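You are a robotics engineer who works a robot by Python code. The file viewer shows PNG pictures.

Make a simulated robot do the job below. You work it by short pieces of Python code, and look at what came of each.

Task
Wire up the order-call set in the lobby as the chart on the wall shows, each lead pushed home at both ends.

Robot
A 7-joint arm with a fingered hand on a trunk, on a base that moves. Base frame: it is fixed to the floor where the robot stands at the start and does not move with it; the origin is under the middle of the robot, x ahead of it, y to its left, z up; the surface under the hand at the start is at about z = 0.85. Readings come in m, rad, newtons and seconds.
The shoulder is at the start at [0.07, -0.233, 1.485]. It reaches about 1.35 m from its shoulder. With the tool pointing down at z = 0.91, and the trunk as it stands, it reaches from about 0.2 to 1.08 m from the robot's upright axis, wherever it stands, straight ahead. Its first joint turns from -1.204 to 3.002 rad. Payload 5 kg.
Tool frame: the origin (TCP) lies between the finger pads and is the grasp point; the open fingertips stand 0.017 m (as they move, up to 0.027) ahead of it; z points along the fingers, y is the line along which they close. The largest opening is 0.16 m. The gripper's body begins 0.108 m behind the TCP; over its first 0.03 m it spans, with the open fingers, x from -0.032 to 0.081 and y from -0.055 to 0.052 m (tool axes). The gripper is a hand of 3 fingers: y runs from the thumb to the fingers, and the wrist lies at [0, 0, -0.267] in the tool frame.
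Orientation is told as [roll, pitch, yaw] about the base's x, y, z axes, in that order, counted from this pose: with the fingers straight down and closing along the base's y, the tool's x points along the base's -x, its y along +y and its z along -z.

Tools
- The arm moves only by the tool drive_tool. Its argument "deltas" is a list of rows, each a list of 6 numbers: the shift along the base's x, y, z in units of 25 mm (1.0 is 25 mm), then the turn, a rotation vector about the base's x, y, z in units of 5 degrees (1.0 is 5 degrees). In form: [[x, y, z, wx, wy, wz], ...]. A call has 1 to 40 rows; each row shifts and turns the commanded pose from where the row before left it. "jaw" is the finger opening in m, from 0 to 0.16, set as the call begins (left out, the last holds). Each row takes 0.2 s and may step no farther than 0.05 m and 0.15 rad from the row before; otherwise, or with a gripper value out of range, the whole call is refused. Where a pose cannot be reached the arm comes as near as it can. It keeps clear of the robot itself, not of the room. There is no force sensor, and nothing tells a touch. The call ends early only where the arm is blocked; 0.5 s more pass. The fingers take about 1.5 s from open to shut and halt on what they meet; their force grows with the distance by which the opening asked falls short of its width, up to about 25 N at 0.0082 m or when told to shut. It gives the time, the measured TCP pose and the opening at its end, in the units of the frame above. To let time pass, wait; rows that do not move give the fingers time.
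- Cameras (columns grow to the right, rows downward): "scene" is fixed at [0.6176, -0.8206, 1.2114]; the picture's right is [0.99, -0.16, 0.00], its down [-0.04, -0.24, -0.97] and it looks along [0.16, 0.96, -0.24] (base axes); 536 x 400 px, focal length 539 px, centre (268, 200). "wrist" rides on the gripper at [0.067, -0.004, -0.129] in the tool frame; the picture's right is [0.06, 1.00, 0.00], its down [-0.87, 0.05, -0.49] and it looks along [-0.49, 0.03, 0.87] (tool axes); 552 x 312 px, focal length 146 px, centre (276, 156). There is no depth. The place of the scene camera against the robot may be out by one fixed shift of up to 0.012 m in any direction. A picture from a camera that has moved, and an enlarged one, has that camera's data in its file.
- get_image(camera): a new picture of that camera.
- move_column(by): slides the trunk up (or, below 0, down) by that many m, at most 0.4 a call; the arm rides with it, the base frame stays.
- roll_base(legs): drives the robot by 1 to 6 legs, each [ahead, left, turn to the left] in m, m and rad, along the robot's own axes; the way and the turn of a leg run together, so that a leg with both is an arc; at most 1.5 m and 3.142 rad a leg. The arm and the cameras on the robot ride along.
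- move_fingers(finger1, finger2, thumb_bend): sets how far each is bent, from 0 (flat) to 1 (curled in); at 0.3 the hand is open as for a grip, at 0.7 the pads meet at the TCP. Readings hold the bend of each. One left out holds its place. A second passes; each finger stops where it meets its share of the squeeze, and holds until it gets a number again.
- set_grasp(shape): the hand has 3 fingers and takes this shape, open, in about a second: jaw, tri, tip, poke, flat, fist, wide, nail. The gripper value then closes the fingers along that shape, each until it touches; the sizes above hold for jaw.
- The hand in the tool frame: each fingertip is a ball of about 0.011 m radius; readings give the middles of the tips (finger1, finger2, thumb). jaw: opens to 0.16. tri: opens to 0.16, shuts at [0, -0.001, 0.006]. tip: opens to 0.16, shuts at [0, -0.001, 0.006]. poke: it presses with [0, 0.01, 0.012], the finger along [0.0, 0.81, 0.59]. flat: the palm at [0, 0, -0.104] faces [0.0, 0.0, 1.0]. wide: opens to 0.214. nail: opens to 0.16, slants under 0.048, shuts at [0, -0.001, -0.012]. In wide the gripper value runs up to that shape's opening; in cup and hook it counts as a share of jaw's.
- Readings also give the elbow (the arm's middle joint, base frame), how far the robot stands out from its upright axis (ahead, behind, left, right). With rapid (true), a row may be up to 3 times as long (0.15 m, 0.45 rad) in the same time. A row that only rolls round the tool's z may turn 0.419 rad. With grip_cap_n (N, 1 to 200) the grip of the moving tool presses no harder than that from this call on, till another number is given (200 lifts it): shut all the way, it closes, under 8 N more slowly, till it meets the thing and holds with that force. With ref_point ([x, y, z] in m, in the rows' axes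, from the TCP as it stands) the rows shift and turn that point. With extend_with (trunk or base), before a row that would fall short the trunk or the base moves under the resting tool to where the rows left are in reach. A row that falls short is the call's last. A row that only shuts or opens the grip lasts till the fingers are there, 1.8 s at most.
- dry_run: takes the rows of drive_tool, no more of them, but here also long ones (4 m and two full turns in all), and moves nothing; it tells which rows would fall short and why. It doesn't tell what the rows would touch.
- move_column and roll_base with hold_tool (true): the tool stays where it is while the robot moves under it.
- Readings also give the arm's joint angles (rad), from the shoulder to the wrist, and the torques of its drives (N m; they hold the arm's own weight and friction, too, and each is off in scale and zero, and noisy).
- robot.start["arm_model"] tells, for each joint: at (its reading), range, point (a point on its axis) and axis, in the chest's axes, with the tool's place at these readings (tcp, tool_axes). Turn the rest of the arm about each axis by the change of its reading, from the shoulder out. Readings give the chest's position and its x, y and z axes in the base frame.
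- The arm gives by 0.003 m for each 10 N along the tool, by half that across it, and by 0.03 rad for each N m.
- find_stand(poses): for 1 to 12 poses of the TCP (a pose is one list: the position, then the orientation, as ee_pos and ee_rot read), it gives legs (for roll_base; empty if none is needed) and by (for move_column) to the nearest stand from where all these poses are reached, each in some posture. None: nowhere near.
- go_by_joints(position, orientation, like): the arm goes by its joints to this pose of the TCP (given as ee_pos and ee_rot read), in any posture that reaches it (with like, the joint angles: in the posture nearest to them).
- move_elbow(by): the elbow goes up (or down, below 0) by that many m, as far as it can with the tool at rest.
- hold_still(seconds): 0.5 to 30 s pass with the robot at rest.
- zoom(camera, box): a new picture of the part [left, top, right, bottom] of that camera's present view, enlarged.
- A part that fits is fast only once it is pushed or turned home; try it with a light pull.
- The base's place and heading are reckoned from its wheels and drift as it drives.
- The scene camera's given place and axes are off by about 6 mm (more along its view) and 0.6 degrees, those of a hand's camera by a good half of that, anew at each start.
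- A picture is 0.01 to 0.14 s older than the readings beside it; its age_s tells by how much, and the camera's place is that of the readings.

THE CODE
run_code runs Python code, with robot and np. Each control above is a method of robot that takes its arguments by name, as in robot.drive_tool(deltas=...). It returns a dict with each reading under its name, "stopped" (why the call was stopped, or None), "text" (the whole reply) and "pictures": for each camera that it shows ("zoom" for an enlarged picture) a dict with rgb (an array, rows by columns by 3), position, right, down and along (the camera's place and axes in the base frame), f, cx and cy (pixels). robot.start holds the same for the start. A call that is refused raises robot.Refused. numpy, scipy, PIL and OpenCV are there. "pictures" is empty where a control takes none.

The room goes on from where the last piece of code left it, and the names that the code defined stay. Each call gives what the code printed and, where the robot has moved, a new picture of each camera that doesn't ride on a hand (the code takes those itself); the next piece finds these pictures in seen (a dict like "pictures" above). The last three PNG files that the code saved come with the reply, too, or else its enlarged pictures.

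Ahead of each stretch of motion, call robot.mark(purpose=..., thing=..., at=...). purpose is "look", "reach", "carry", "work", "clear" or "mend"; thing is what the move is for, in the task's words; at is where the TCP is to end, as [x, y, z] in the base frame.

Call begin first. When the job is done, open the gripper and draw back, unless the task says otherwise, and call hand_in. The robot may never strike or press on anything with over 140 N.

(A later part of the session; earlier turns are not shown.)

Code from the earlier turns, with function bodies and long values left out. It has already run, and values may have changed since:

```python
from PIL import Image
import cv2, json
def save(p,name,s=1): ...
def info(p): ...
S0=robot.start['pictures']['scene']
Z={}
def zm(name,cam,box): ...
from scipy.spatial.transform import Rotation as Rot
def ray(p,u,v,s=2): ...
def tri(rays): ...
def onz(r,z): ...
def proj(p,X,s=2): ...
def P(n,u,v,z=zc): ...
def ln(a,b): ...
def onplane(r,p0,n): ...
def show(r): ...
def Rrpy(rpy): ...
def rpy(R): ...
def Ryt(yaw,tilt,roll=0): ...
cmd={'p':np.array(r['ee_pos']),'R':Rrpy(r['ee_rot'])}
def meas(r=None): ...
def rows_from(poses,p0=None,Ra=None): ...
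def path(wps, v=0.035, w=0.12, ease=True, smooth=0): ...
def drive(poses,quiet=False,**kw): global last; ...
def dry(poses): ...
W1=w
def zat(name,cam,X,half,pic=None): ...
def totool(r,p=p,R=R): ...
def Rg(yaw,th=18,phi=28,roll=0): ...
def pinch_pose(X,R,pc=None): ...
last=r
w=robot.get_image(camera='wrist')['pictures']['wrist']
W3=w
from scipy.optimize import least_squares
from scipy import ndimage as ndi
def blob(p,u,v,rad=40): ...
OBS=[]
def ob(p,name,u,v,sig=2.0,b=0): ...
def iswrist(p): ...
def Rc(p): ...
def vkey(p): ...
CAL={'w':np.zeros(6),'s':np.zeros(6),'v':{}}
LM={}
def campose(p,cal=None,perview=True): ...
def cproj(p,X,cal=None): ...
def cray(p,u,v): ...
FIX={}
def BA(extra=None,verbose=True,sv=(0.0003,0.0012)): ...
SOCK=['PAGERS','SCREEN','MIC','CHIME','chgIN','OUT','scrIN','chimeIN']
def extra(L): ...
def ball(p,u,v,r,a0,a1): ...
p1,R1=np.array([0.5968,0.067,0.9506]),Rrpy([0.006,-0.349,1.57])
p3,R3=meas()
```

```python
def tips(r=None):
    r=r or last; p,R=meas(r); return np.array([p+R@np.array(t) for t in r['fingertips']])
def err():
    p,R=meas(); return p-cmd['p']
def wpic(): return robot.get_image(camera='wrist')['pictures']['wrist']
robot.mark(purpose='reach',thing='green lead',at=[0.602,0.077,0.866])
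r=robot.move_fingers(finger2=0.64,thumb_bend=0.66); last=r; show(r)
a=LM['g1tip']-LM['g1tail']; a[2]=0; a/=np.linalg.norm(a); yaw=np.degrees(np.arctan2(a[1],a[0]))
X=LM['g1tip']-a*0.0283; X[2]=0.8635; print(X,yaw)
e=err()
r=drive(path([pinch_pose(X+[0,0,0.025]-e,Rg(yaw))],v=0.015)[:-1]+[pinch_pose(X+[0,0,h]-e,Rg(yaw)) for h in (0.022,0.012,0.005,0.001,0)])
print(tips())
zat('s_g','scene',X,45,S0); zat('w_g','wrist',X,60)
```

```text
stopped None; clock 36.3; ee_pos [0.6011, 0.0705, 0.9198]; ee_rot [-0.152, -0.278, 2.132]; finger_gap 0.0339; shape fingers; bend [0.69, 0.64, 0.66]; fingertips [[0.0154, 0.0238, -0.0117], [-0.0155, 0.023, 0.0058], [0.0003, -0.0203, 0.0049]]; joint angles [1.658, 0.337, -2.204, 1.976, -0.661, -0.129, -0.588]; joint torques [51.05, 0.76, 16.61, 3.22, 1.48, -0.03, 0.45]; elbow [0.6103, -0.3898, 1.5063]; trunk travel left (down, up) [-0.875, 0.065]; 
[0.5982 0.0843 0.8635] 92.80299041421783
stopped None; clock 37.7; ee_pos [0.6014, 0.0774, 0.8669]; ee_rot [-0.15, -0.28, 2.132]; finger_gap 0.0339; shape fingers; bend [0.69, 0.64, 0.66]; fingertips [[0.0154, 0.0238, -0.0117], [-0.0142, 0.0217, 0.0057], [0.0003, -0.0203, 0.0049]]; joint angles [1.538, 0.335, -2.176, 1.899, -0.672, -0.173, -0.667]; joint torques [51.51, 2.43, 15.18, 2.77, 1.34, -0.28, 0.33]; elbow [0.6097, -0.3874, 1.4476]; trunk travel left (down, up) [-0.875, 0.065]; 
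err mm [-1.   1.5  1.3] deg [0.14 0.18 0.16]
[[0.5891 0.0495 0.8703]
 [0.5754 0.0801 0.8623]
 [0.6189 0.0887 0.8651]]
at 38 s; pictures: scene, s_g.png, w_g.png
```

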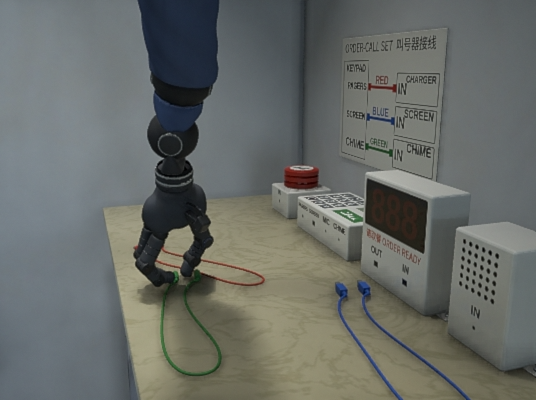

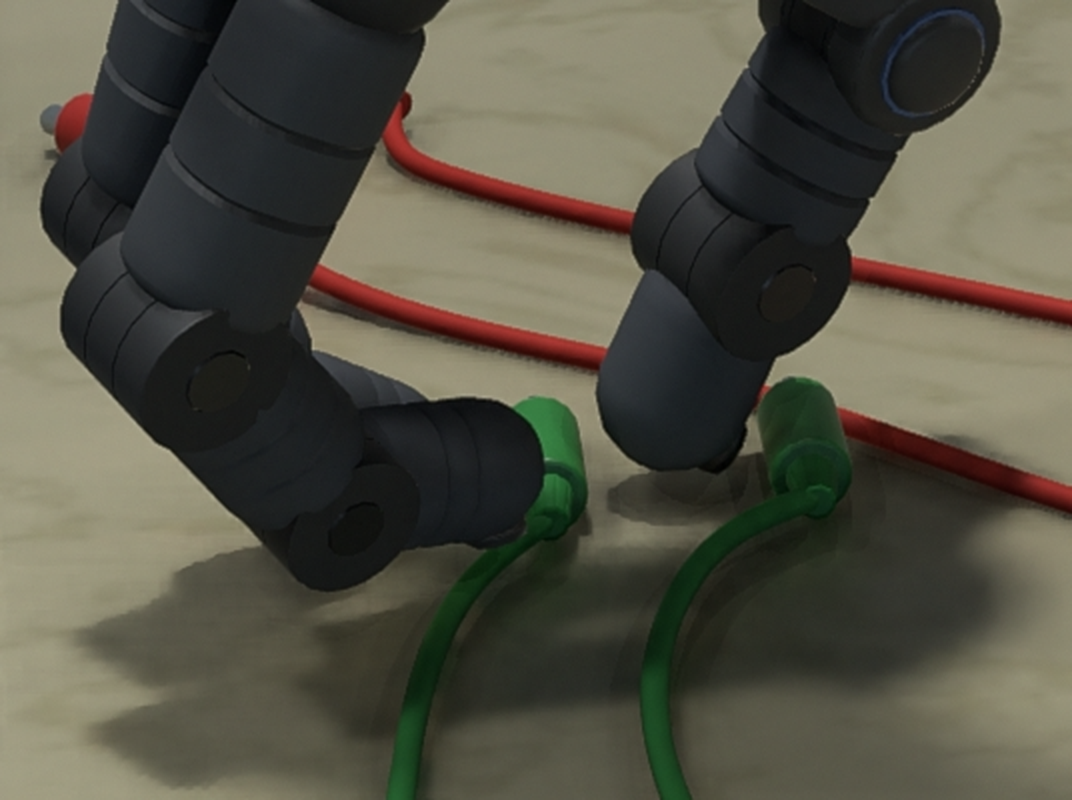

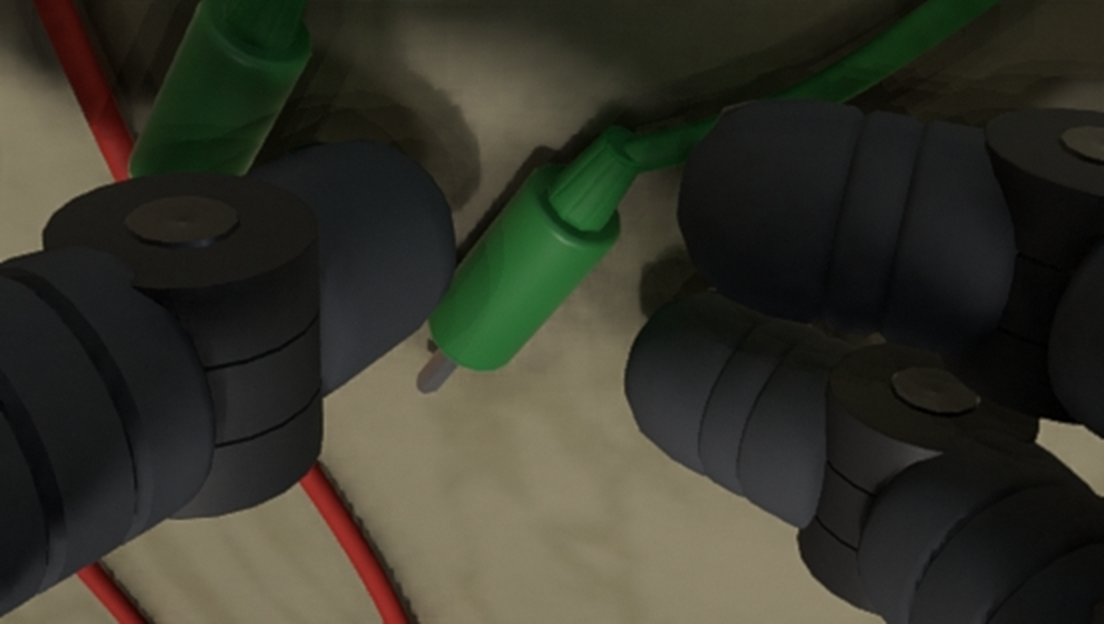

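```python
r=drive([(cmd['p']+[0.0012,0,-0.0017],cmd['R'])],quiet=True); print(tips())
r=robot.move_fingers(finger2=0.72,thumb_bend=0.72); last=r; show(r); print(tips())
zat('w_g0','wrist',X,60)
robot.mark(purpose='carry',thing='green lead',at=[0.90,0.155,0.89])
p0=cmd['p'].copy()
r=drive([(p0+[0,0,h],cmd['R']) for h in (0.003,0.010,0.022,0.035,0.043)]); print(tips())
zat('s_g','scene',X+[0,0,0.04],45,S0); zat('w_g','wrist',X+[0,0,0.04],60)
```

```text
err mm [-1.   1.4  4.3] deg [0.16 0.25 0.18]
[[0.5903 0.0494 0.8717]
 [0.5758 0.0797 0.8634]
 [0.6201 0.0886 0.8664]]
stopped None; clock 39.7; ee_pos [0.603, 0.0764, 0.8665]; ee_rot [-0.154, -0.28, 2.134]; finger_gap 0.0239; shape fingers; bend [0.69, 0.69, 0.7]; fingertips [[0.0154, 0.0238, -0.0117], [-0.0149, 0.0114, 0.007], [0.0004, -0.0079, 0.0047]]; joint angles [1.538, 0.335, -2.175, 1.895, -0.672, -0.173, -0.668]; joint torques [45.35, 0.79, 12.6, 2.38, 1.42, -0.1, 0.21]; elbow [0.6129, -0.3871, 1.4481]; trunk travel left (down, up) [-0.875, 0.065]; 
[[0.5907 0.0485 0.8698]
 [0.5855 0.0851 0.8623]
 [0.6099 0.0814 0.8631]]
stopped None; clock 41.1; ee_pos [0.603, 0.0756, 0.9084]; ee_rot [-0.151, -0.277, 2.134]; finger_gap 0.024; shape fingers; bend [0.69, 0.72, 0.71]; fingertips [[0.0154, 0.0238, -0.0117], [-0.0154, 0.0033, 0.0053], [-0.0005, -0.0085, 0.0036]]; joint angles [1.587, 0.353, -2.143, 1.946, -0.716, -0.152, -0.627]; joint torques [52.03, 0.42, 14.24, 1.49, 1.61, -0.04, 0.11]; elbow [0.6129, -0.3951, 1.4759]; trunk travel left (down, up) [-0.875, 0.065]; 
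err mm [-0.6 -0.3  1.5] deg [0.02 0.04 0.26]
[[0.5907 0.0477 0.9119]
 [0.5922 0.0881 0.9071]
 [0.61   0.0813 0.9063]]
at 41 s; pictures: scene, w_g0.png, s_g.png, w_g.png
```

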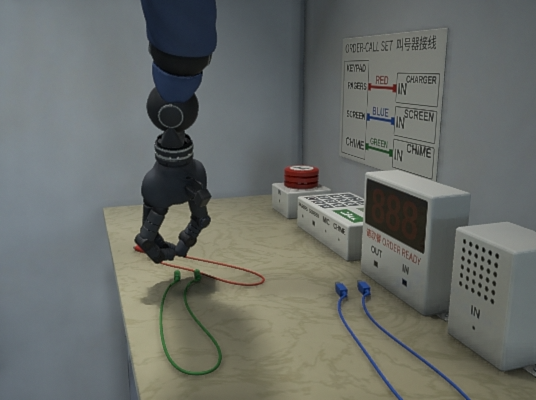

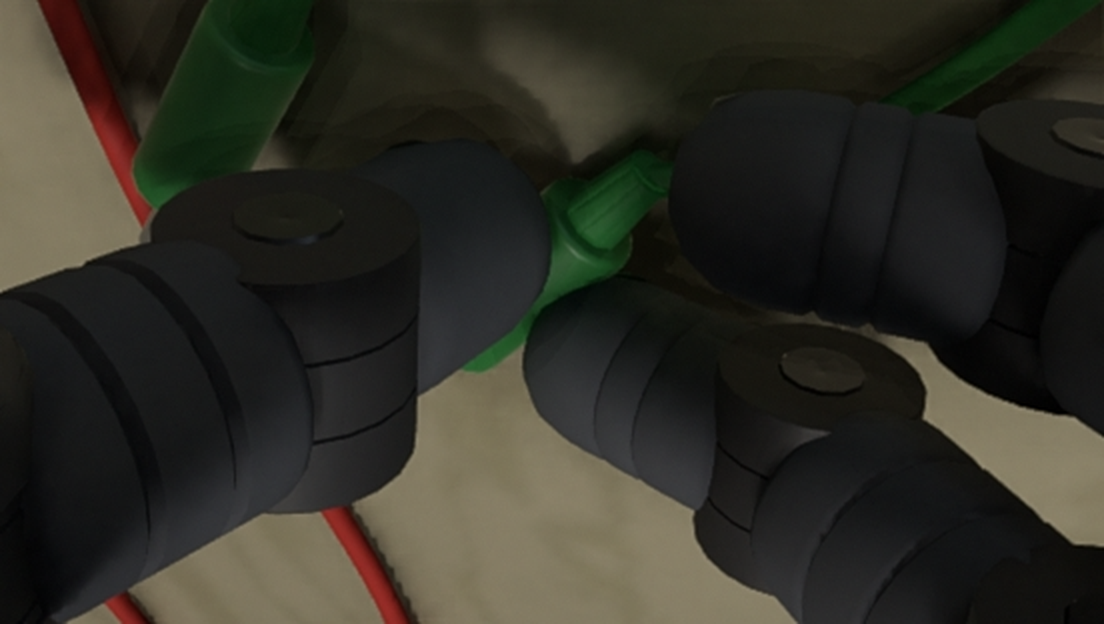

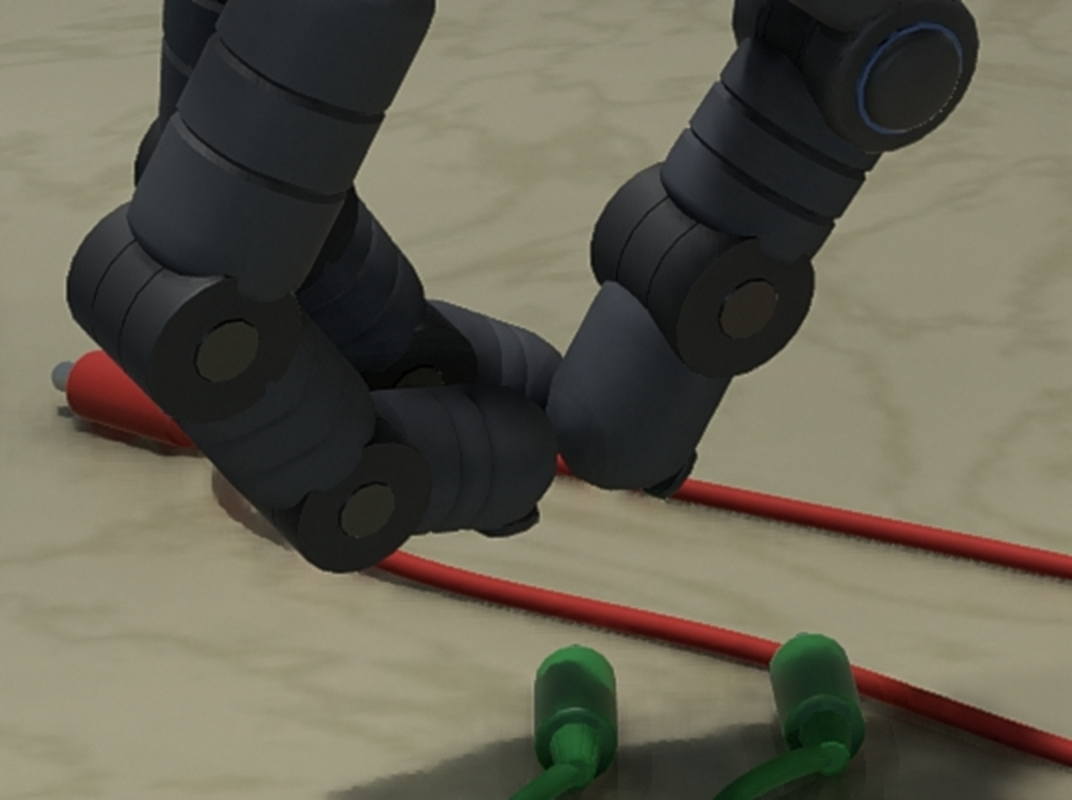

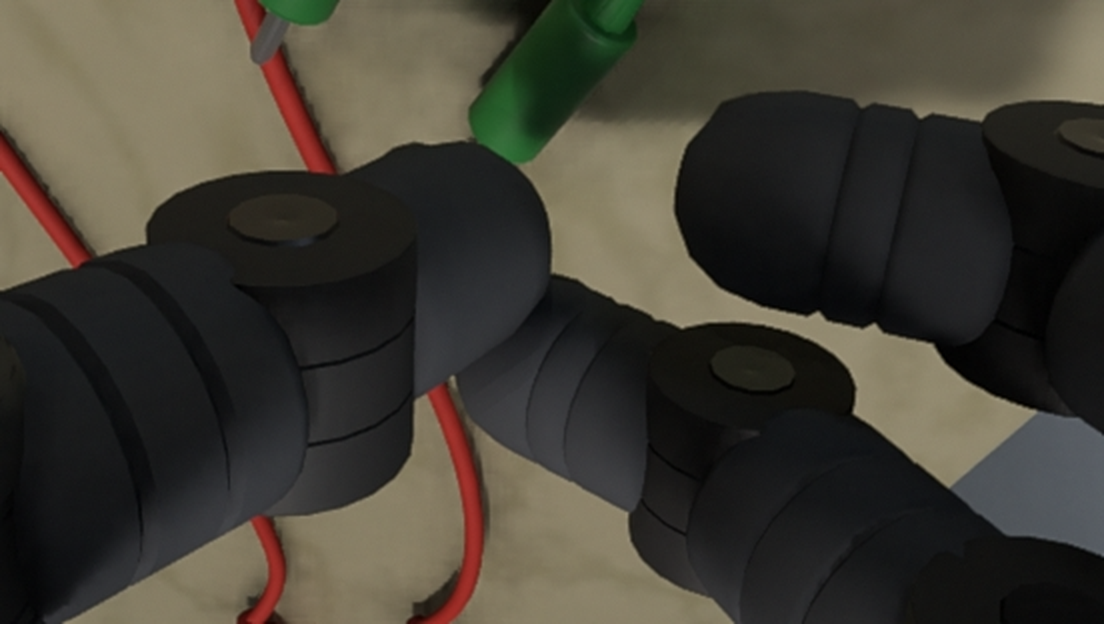

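```python
DIM={'g':dict(pin=0.014,pr=0.00175,L=0.027,r=0.006,boot=0.008),'r':dict(pin=0.0095,pr=0.00275,L=0.026,r=0.0056,boot=0.009)}
def circ(c,a,r,n=40):
    e1=np.cross(a,[0,0,1.]); e1/=np.linalg.norm(e1); e2=np.cross(a,e1); t=np.linspace(0,2*np.pi,n)
    return c+r*(np.outer(np.cos(t),e1)+np.outer(np.sin(t),e2))
def plug_curves(F,a,k):  # F = middle of the body's front face
    d=DIM[k]; return [circ(F,a,d['r']),circ(F-a*d['L'],a,d['r']),circ(F+a*(d['pin']-d['pr']),a,d['pr']),np.array([F+a*d['pin'],F-a*(d['L']+d['boot'])]),circ(F-a*(d['L']+d['boot']),a,0.0028)]
def overlay(name,curves,pts=(),out=None,gain=1.5):
    p=Z[name]; im=np.clip(cv2.resize(np.asarray(p['rgb']).astype(np.uint8),None,fx=2,fy=2,interpolation=cv2.INTER_CUBIC)*gain,0,255).astype(np.uint8)
    for c in curves: cv2.polylines(im,[np.round((cproj(p,c)-0.5)*16).astype(np.int32)],False,(255,255,0),1,cv2.LINE_AA,4)
    for X_,r_ in pts:
        uv=cproj(p,X_); o,R=campose(p); rr=2*p['f']*r_/((X_-o)@R[:,2])
        cv2.circle(im,tuple(np.round((uv-0.5)*16).astype(int).tolist()),int(rr*16),(0,255,255),1,cv2.LINE_AA,4)
    Image.fromarray(im).save((out or name+'_o')+'.png')
F=LM['g1tip']-a*0.01225
overlay('w_g0',plug_curves(F,a,'g'),[(np.array([0.5855,0.0851,0.8623]),0.0105),(np.array([0.6099,0.0814,0.8631]),0.0116)],gain=2.2)
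T=tips()
zat('w_g','wrist',[0.60,0.09,0.856],60)
overlay('w_g',plug_curves(F,a,'g')+plug_curves(LM['g2tip']-a*0.01225,a,'g'),[(T[1],0.0105),(T[2],0.0116)],gain=2)
overlay('s_g',plug_curves(F,a,'g'),[(T[1],0.0105),(T[2],0.0116),(T[0],0.0105)],gain=2)
```

```text
at 41 s; pictures: w_g.png, w_g_o.png, s_g_o.png
```

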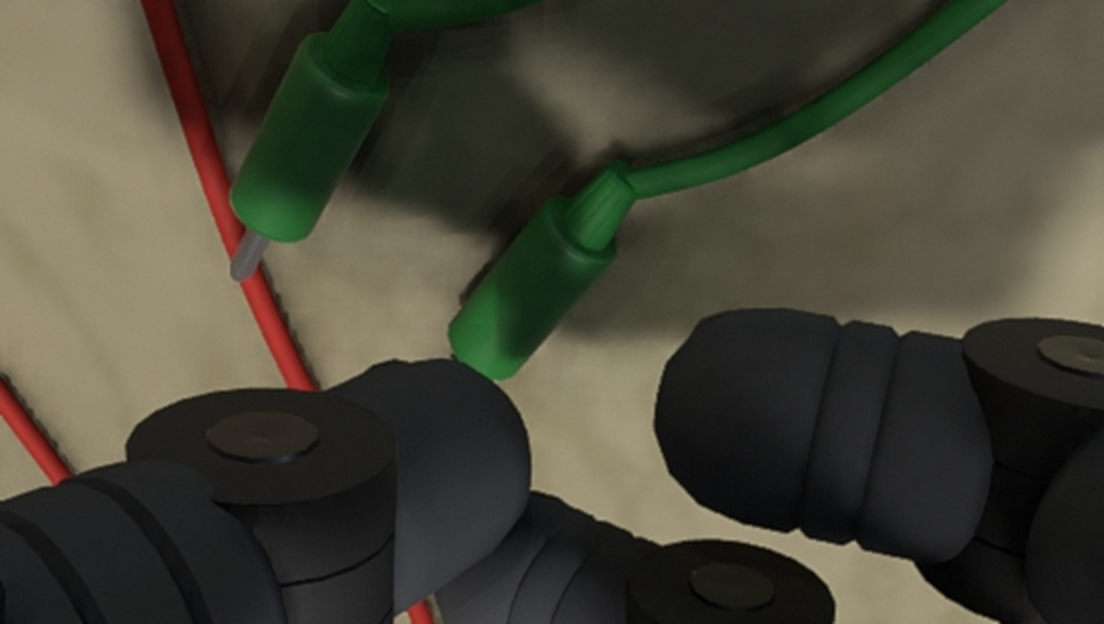

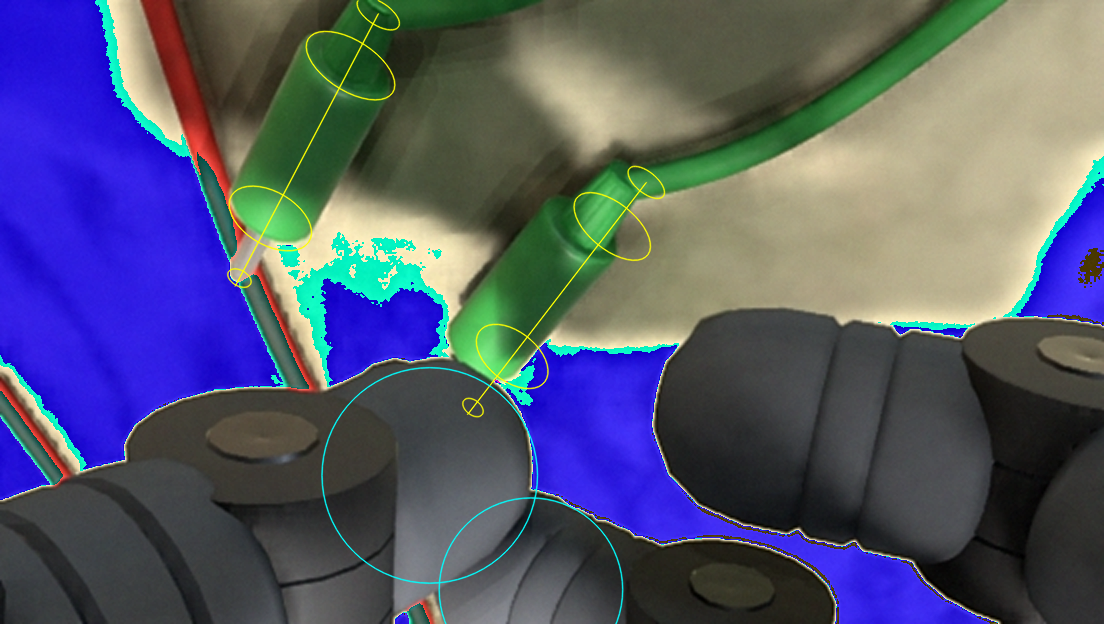

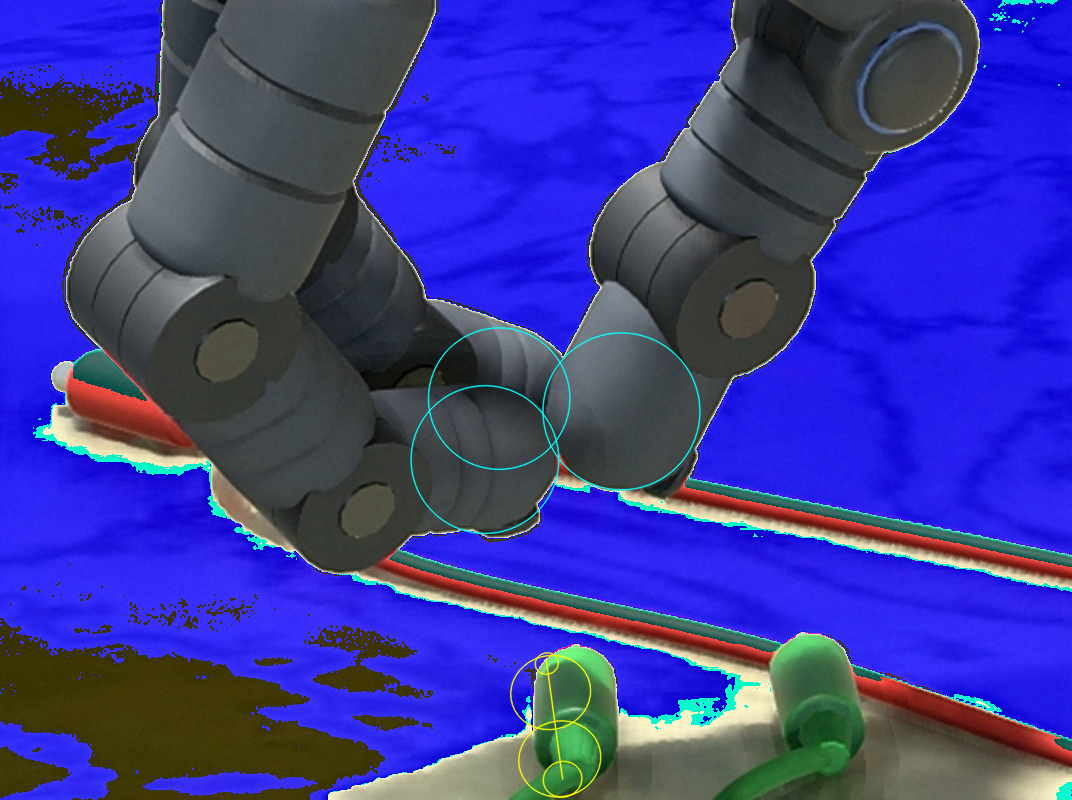

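```python
def overlay(name,curves,pts=(),out=None,gain=1.5):
    p=Z[name]; im=np.clip(cv2.resize(np.asarray(p['rgb']).astype(np.float32),None,fx=2,fy=2,interpolation=cv2.INTER_CUBIC)*gain,0,255).astype(np.uint8)
    for c in curves: cv2.polylines(im,[np.round((cproj(p,c)-0.5)*16).astype(np.int32)],False,(255,255,0),1,cv2.LINE_AA,4)
    for X_,r_ in pts:
        uv=cproj(p,X_); o,R=campose(p); rr=2*p['f']*r_/((X_-o)@R[:,2])
        cv2.circle(im,tuple(np.round((uv-0.5)*16).astype(int).tolist()),int(rr*16),(0,255,255),1,cv2.LINE_AA,4)
    Image.fromarray(im).save((out or name+'_o')+'.png')
overlay('w_g0',plug_curves(F,a,'g')+plug_curves(LM['g2tip']-a*0.01225,a,'g'),[(np.array([0.5855,0.0851,0.8623]),0.0105),(np.array([0.6099,0.0814,0.8631]),0.0116)],gain=2.2)
zm('s_fing','scene',[140,225,200,270]); overlay('s_fing',[],gain=2.2)
```

```text
at 41 s; pictures: w_g0_o.png, s_fing.png, s_fing_o.png
```

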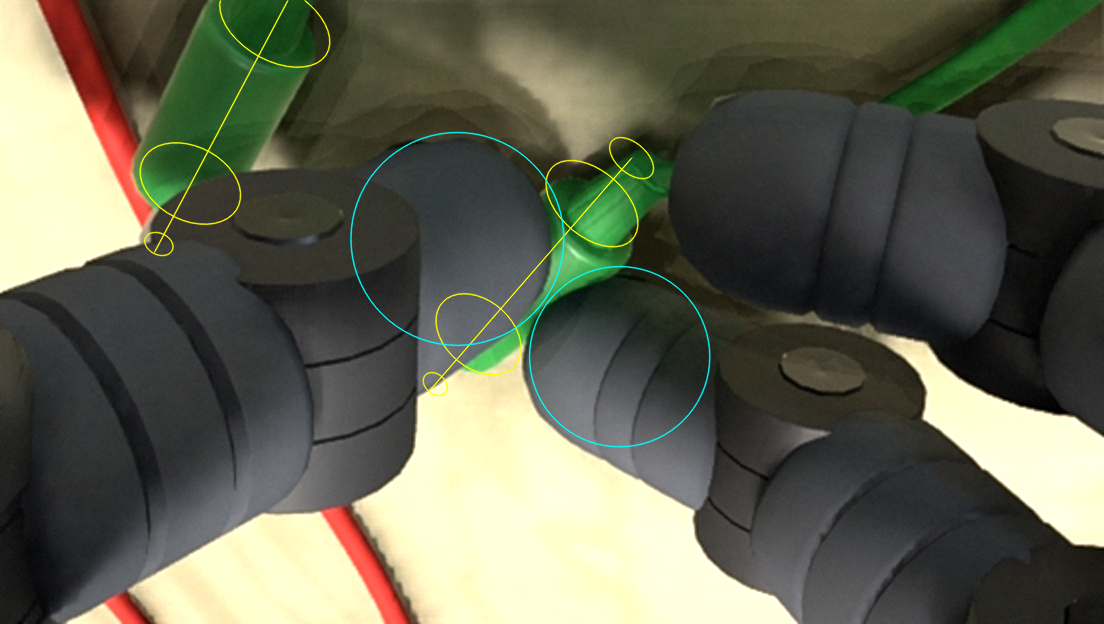

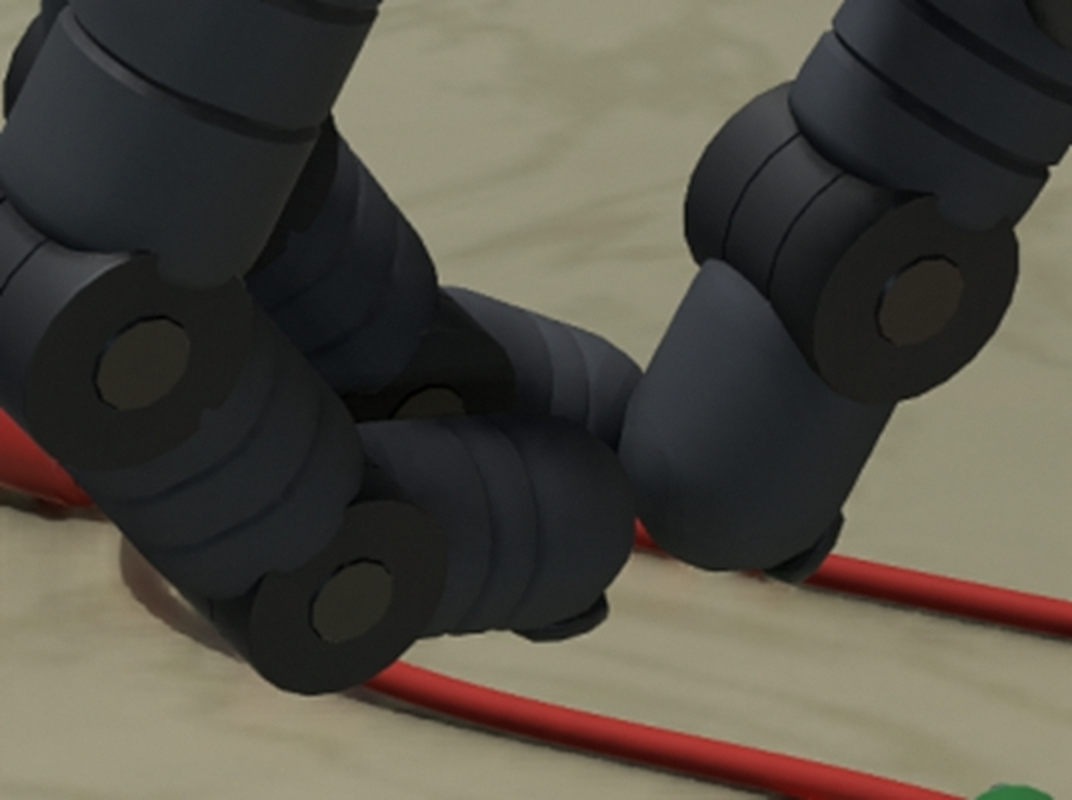

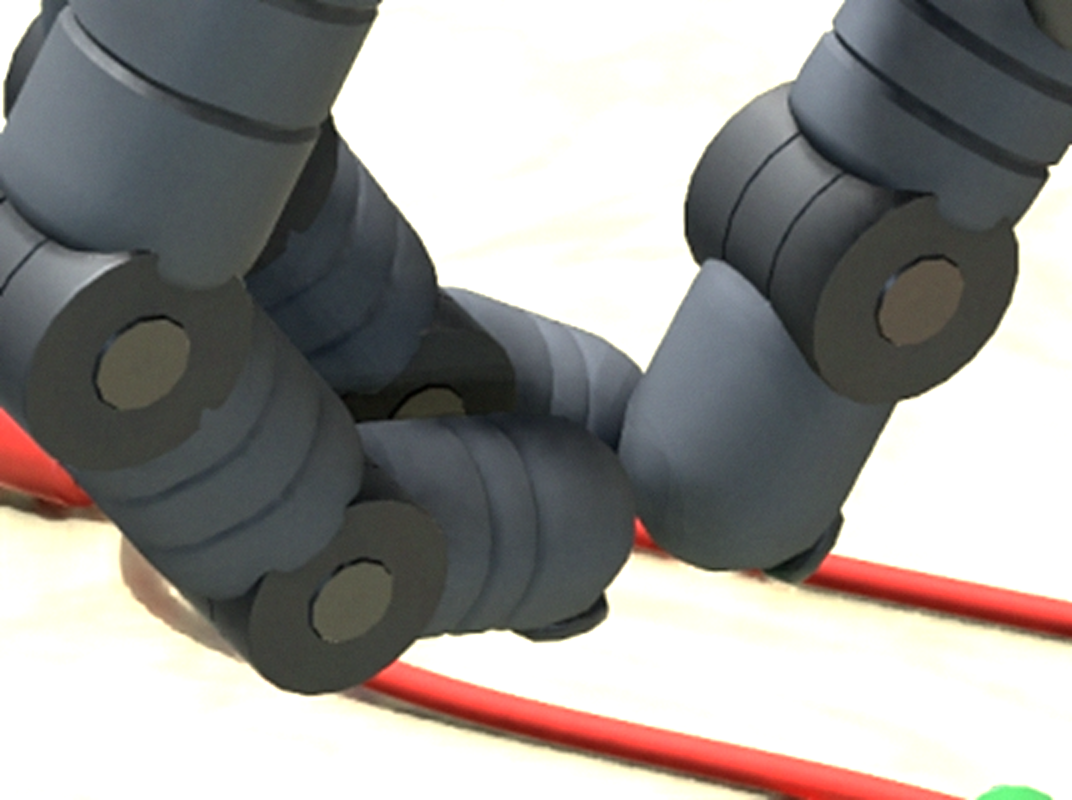

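```python
def score(p,k):
    im=ndi.gaussian_filter(np.asarray(p['rgb']).astype(float),(0.7,0.7,0)); R_,G_,B_=im[...,0],im[...,1],im[...,2]; s=im.sum(2)+30
    return {'g':(G_-np.maximum(R_,B_*0.9))/s,'r':(R_-np.maximum(G_,B_)*1.15)/s,'b':(B_-np.maximum(R_,G_*0.9))/s}[k]
def dirv(yaw,pit): return np.array([np.cos(yaw)*np.cos(pit),np.sin(yaw)*np.cos(pit),np.sin(pit)])
def body_pts(x,k,d=None):
    d=d or DIM[k]; F=x[:3]; a=dirv(x[3],x[4])
    if k=='b':
        n=np.cross([0,0,1.],a); n/=np.linalg.norm(n); u=np.cross(a,n); ro=x[5]; n,u=n*np.cos(ro)+u*np.sin(ro),u*np.cos(ro)-n*np.sin(ro); b=0.001; out=[]
        for s,ins in((0,b*0.7),(b*0.7,0),(d['L']-b*0.7,0),(d['L'],b*0.7)):
            for i in(-1,1):
                for j in(-1,1):
                    for t in np.radians([0,45,90]): out.append(F-a*s+n*i*(d['w']/2-b+(b-ins)*np.cos(t))+u*j*(d['h']/2-b+(b-ins)*np.sin(t)))
        return np.array(out)
    b=0.0006
    return np.vstack([circ(F,a,d['r']-b),circ(F-a*b,a,d['r']),circ(F-a*(d['L']-b),a,d['r']),circ(F-a*d['L'],a,d['r']-b)])
def hull(p,P):
    uv=cproj(p,P); h=cv2.convexHull(uv.astype(np.float32),returnPoints=False)[:,0]; return uv[h]
def sdist(H,Q):
    E=np.roll(H,-1,0)-H; L=np.linalg.norm(E,axis=1); ok=L>1e-6; H,E,L=H[ok],E[ok],L[ok]; N=np.c_[E[:,1],-E[:,0]]/L[:,None]
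    if ((H.mean(0)-H)*N).sum(1).mean()>0: N=-N
    return (np.einsum('qk,hk->qh',Q,N)-(H*N).sum(1)).max(1)
def edges(p,x,k,rng,d=None):
    S=score(p,k); G=np.asarray(p['rgb']).astype(float); H=hull(p,body_pts(x,k,d)); Hc=np.vstack([H,H[:1]]); s=np.r_[0,np.cumsum(np.linalg.norm(np.diff(Hc,axis=0),axis=1))]
    def at(t): t=t%s[-1]; return np.c_[np.interp(t,s,Hc[:,0]),np.interp(t,s,Hc[:,1])]
    t=np.arange(0,s[-1],5.); Q=at(t); T=at(t+3)-at(t-3); N=np.c_[T[:,1],-T[:,0]]; N/=np.linalg.norm(N,axis=1)[:,None]
    if ((H.mean(0)-Q)*N).sum(1).mean()>0: N=-N
    out=[]; tt=np.arange(-rng-6,rng+6,0.5)
    for q,n in zip(Q,N):
        c=(q+np.outer(tt,n))/2-0.5
        if c.min()<0 or c[:,0].max()>S.shape[1]-1 or c[:,1].max()>S.shape[0]-1: continue
        v=ndi.map_coordinates(S,[c[:,1],c[:,0]],order=1); g=-np.gradient(v); i=g[12:-12].argmax()+12
        if v[i-10]<0.05 or v[i+10]>0.4*v[i-10]: continue
        col=G[int(round(c[i+10,1])),int(round(c[i+10,0]))]
        if col[2]>=col[0]*0.98 and col.max()<75 and k!='b': continue   # a finger hides the outline here
        if k=='b' and col.max()<62 and col[2]>=col[0]: continue
        ci=G[int(round(c[i-10,1])),int(round(c[i-10,0]))]; dv=ci-col
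        w=sum(ndi.map_coordinates(G[...,j],[c[i-10:i+11,1],c[i-10:i+11,0]],order=1)*dv[j] for j in range(3)); w=(w-col@dv)/(dv@dv)
        out.append(q+n*(tt[i-10]+0.5*(np.clip(w,0,1).sum()-0.5)))
    return np.array(out).reshape(-1,2)
def fitplug(pics,k,F,yaw,pit=0,roll=0,table=False,pts=(),prior=(0.004,0.15),fitdim=False,show=True,rngs=(30,14,7,5)):
    x0=np.r_[F,np.radians([yaw,pit,roll])]; x=x0.copy(); d=dict(DIM[k]); keys=['L','w','h'] if k=='b' else ['L','r']; y=np.r_[x,[d[q] for q in keys]]
    for rng in rngs:
        E=[edges(Z[n],y[:6],k,rng,d) for n in pics]
        def res(y):
            dd=dict(DIM[k]); dd.update(zip(keys,y[6:])); o=[sdist(hull(Z[n],body_pts(y,k,dd)),e)/2.0 for n,e in zip(pics,E) if len(e)]
            a=dirv(y[3],y[4])
            for n,s,u,v in pts: o.append((cproj(Z[n],y[:3]+a*s)-[u,v])/0.7)
            o+=[(y[:3]-x0[:3])/prior[0],(y[3:6]-x0[3:])/prior[1],(y[6:]-np.array([DIM[k][q] for q in keys]))/(0.002 if fitdim else 1e-6)]
            if table: o.append([(y[2]-TZ-(dd['h']/2 if k=='b' else dd['r']))/0.0001,y[4]/0.003,y[5]/0.003])
            return np.concatenate(o)
        s=least_squares(res,y,x_scale=np.r_[[1e-3]*3,[0.02]*3,[1e-3]*len(keys)],loss='soft_l1',diff_step=None); y=s.x; d.update(zip(keys,y[6:]))
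    print('F',y[:3],'yaw/pit/roll',np.round(np.degrees(y[3:6]),2),'dims',np.round(y[6:]*1000,2),'n',[len(e) for e in E],'rms px',[round(float(np.median(np.abs(sdist(hull(Z[n],body_pts(y,k,d)),e)))),2) if len(e) else None for n,e in zip(pics,E)])
    a=dirv(y[3],y[4])
    if show:
        for n,e in zip(pics,E):
            p=Z[n]; im=np.clip(cv2.resize(np.asarray(p['rgb']).astype(np.float32),None,fx=2,fy=2,interpolation=cv2.INTER_CUBIC)*1.4,0,255).astype(np.uint8)
            cv2.polylines(im,[np.round((hull(p,body_pts(y,k,d))-0.5)*16).astype(np.int32)],True,(255,255,0),1,cv2.LINE_AA,4)
            if k!='b':
                c=y[:3]+a*(d['pin']-d['pr']); uv=cproj(p,c); o,R=campose(p); cv2.circle(im,tuple(np.round((uv-0.5)*16).astype(int).tolist()),int(16*2*p['f']*d['pr']/((c-o)@R[:,2])),(0,255,255),1,cv2.LINE_AA,4)
            for q in e: cv2.circle(im,(int(q[0]),int(q[1])),1,(255,0,255),-1)
            Image.fromarray(im).save(n+'_o.png')
    return y[:3],a,y
TZ=0.8497
zm('s_g','scene',[150,250,220,302])
F2,a2,_=fitplug(['w_g','s_g'],'g',LM['g2tip']-a*0.01225,93,fitdim=True,pts=[('w_g',0.01225,241,271)])
F1,a1,_=fitplug(['w_g','s_g'],'g',F+[0.004,0,0],92,fitdim=True)
```

```text
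F [0.6367 0.1011 0.856 ] yaw/pit/roll [93.27 -0.48  0.  ] dims [26.35  6.04] n [99, 74] rms px [1.21, 1.45]
F [0.6013 0.1027 0.8561] yaw/pit/roll [89.96  3.27 -0.  ] dims [26.27  5.93] n [87, 91] rms px [1.71, 1.87]
at 41 s; pictures: s_g.png, w_g_o.png, s_g_o.png
```

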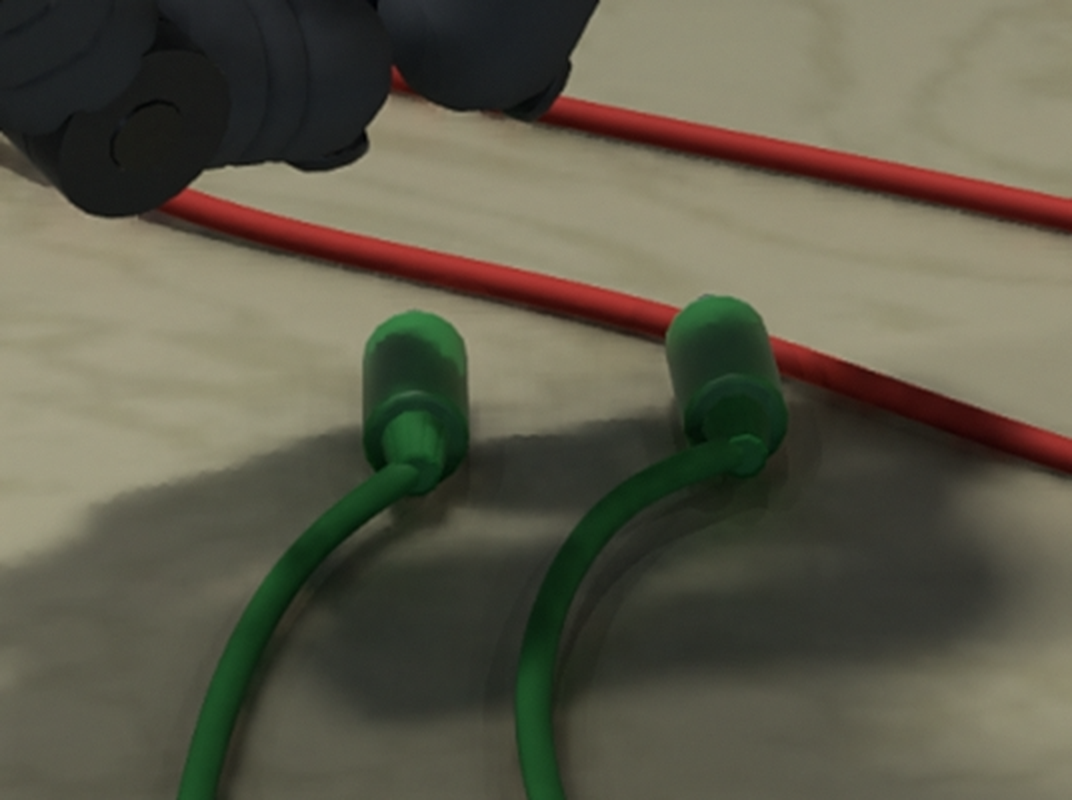

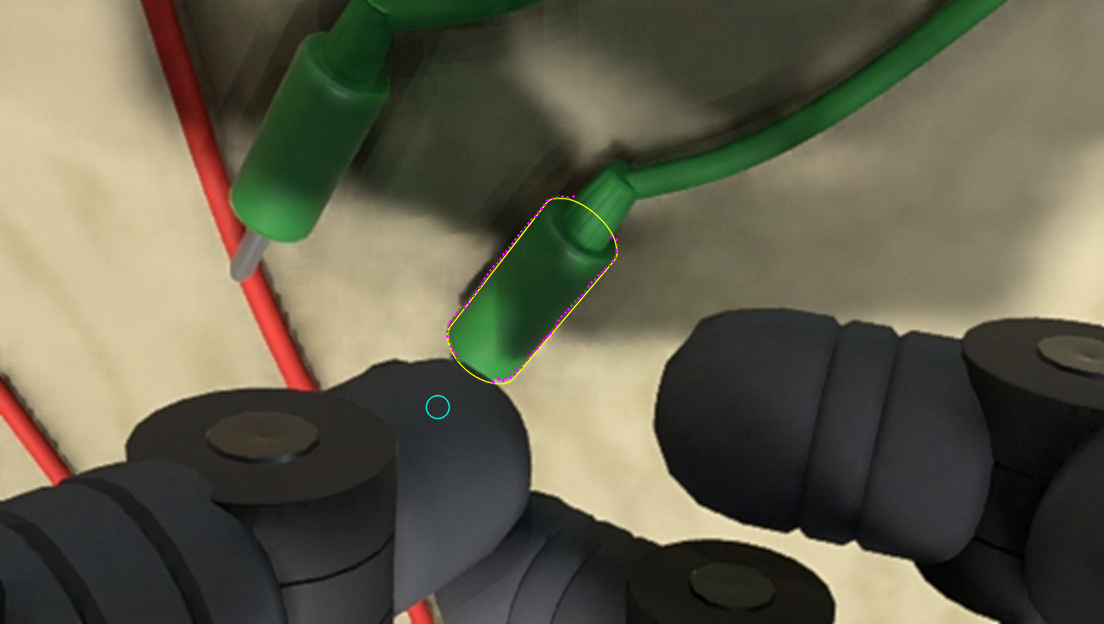

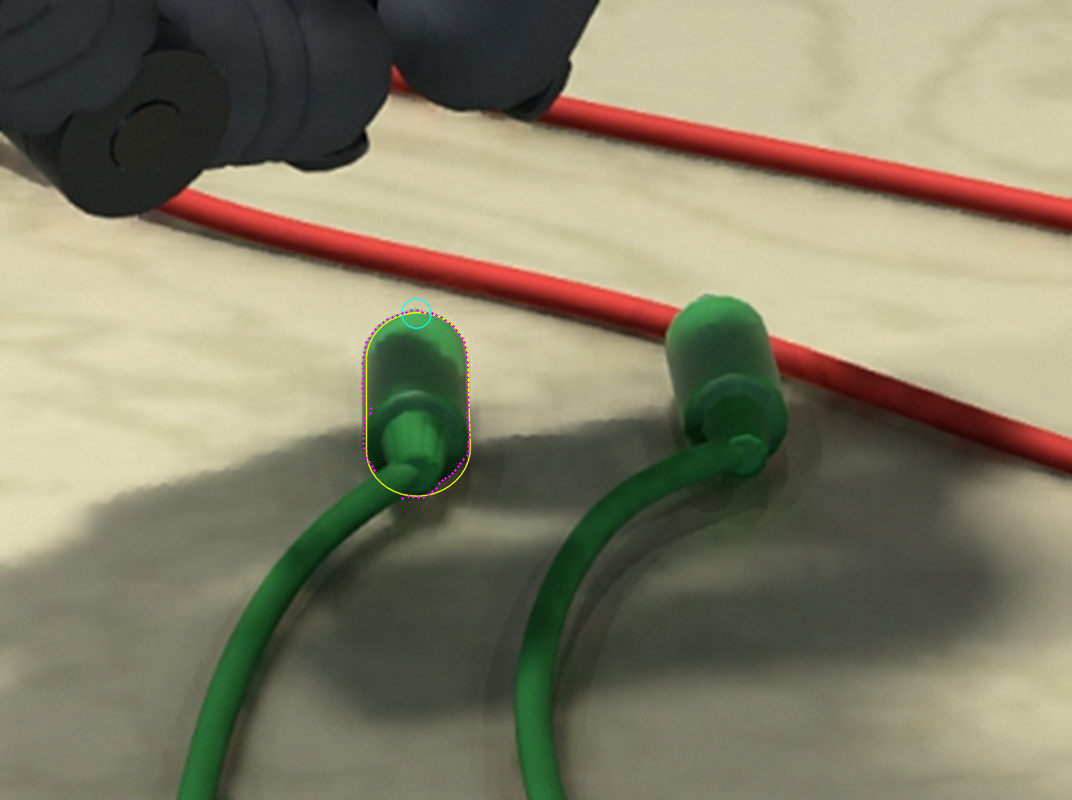

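```python
DIM['g'].update(L=0.026,r=0.006); TZ=0.850
robot.mark(purpose='mend',thing='green lead',at=[0.605,0.079,0.864])
r=robot.move_fingers(finger2=0.665,thumb_bend=0.675); last=r; show(r)
X=np.array([0.6013,0.087,0.8600]); e=np.array([-0.0008,0.0006,0.0014]); PC=np.array([-0.0075,0.0006,0.0057])
r=drive([pinch_pose(X+[0,0,h]-e,Rg(90,18,30)) for h in (0.040,0.026,0.013,0.005,0.001,0,0)]); print(tips())
zat('s_g','scene',X,40,S0); zat('w_g','wrist',X,60)
```

```text
stopped None; clock 41.9; ee_pos [0.6031, 0.0756, 0.9082]; ee_rot [-0.151, -0.279, 2.134]; finger_gap 0.0322; shape fingers; bend [0.69, 0.66, 0.67]; fingertips [[0.0154, 0.0238, -0.0117], [-0.0147, 0.0182, 0.006], [-0.0001, -0.0181, 0.0045]]; joint angles [1.587, 0.351, -2.143, 1.944, -0.716, -0.152, -0.627]; joint torques [51.68, 0.16, 15.02, 1.54, 1.25, 0.13, 0.09]; elbow [0.6129, -0.3951, 1.4759]; trunk travel left (down, up) [-0.875, 0.065]; 
stopped None; clock 43.8; ee_pos [0.6052, 0.0792, 0.8684]; ee_rot [-0.157, -0.277, 2.118]; finger_gap 0.0325; shape fingers; bend [0.69, 0.67, 0.67]; fingertips [[0.0154, 0.0238, -0.0117], [-0.0153, 0.0169, 0.0059], [-0.0001, -0.0181, 0.0045]]; joint angles [1.534, 0.333, -2.168, 1.892, -0.677, -0.18, -0.653]; joint torques [47.49, -0.15, 12.29, 1.05, 1.08, -0.5, 0.37]; elbow [0.6073, -0.3891, 1.4459]; trunk travel left (down, up) [-0.875, 0.065]; 
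err mm [-1.2  0.5  6.3] deg [0.18 0.37 0.15]
[[0.5924 0.0515 0.8717]
 [0.5829 0.0855 0.8644]
 [0.6208 0.0893 0.8669]]
at 44 s; pictures: scene, s_g.png, w_g.png
```

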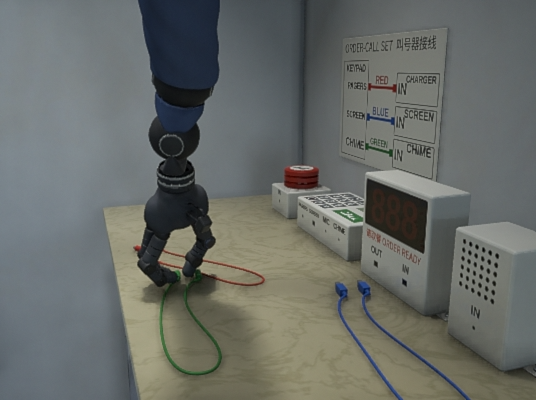

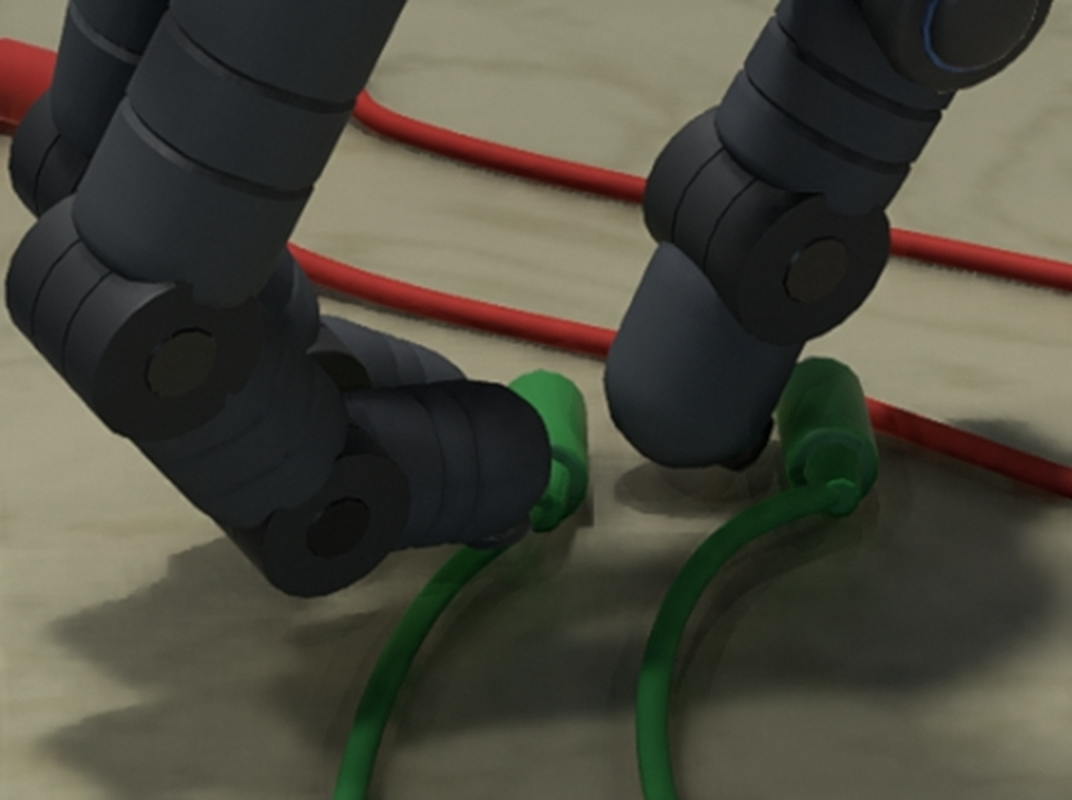

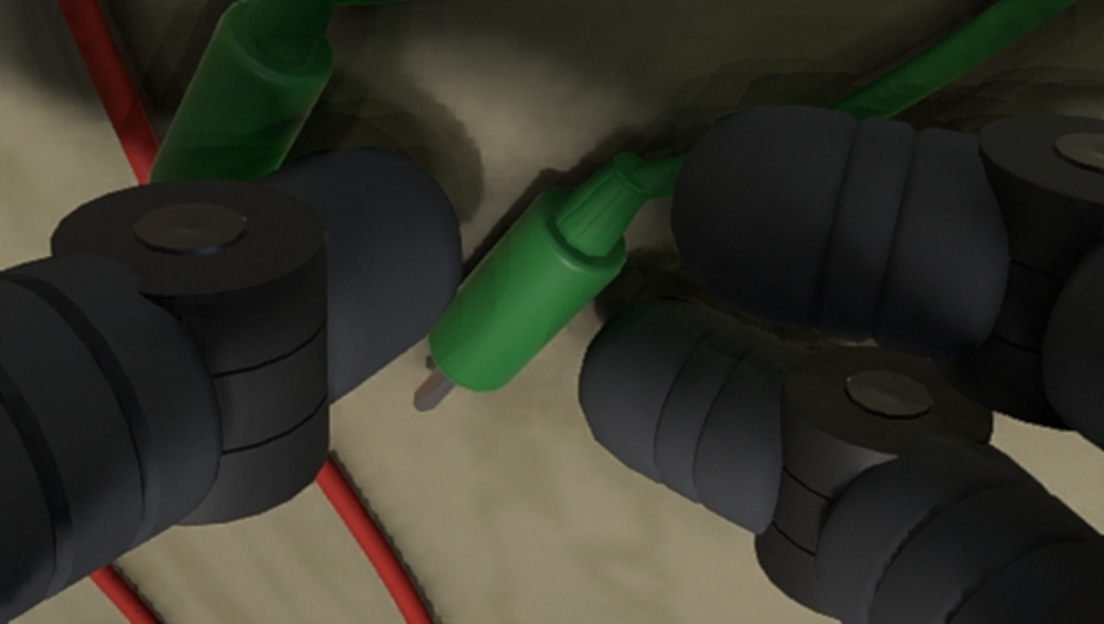

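```python
X=np.array([0.6013,0.087,0.8642]); e=np.array([-0.0011,0.0006,0.0014]); PC=np.array([-0.0075,0.0,0.0057])
r=drive([pinch_pose(X-e,Rg(90,18,32,roll=2))]*2,quiet=True,grip_cap_n=5); print(tips())
r=robot.move_fingers(finger2=0.697,thumb_bend=0.70); last=r; show(r); print(tips())
zat('w_g0','wrist',X,60)
p0=cmd['p'].copy()
r=drive([(p0+[0,0,h],cmd['R']) for h in (0.003,0.006)]); print(tips())
zat('s_g','scene',X,40,S0); zat('w_g','wrist',X,60)
```

```text
err mm [-1.1  0.4  2.8] deg [ 0.15  0.17 -0.03]
[[0.5935 0.051  0.8725]
 [0.5819 0.0844 0.8646]
 [0.6191 0.0897 0.8659]]
stopped None; clock 46.4; ee_pos [0.6061, 0.0796, 0.8672]; ee_rot [-0.139, -0.288, 2.143]; finger_gap 0.0255; shape fingers; bend [0.69, 0.69, 0.7]; fingertips [[0.0154, 0.0238, -0.0117], [-0.0149, 0.0129, 0.0058], [-0.0004, -0.0099, 0.0041]]; joint angles [1.539, 0.332, -2.168, 1.881, -0.682, -0.141, -0.679]; joint torques [49.95, 2.2, 15.43, 2.0, 1.41, 0.15, 0.25]; elbow [0.6127, -0.3861, 1.4446]; trunk travel left (down, up) [-0.875, 0.065]; 
[[0.5942 0.0516 0.8708]
 [0.5871 0.0869 0.8642]
 [0.6142 0.0862 0.8647]]
stopped None; clock 47.2; ee_pos [0.6054, 0.0798, 0.8738]; ee_rot [-0.139, -0.286, 2.143]; finger_gap 0.0279; shape fingers; bend [0.69, 0.69, 0.7]; fingertips [[0.0154, 0.0238, -0.0117], [-0.0154, 0.0117, 0.0059], [-0.0003, -0.0136, 0.0057]]; joint angles [1.546, 0.333, -2.162, 1.887, -0.689, -0.138, -0.672]; joint torques [50.81, 1.43, 16.24, 2.51, 1.46, -0.04, -0.13]; elbow [0.6105, -0.3889, 1.4504]; trunk travel left (down, up) [-0.875, 0.065]; 
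err mm [-1.1  1.2  1.7] deg [ 0.05  0.11 -0.03]
[[0.5935 0.0518 0.8774]
 [0.5872 0.0882 0.871 ]
 [0.6167 0.0887 0.8703]]
at 47 s; pictures: scene, w_g0.png, s_g.png, w_g.png
```

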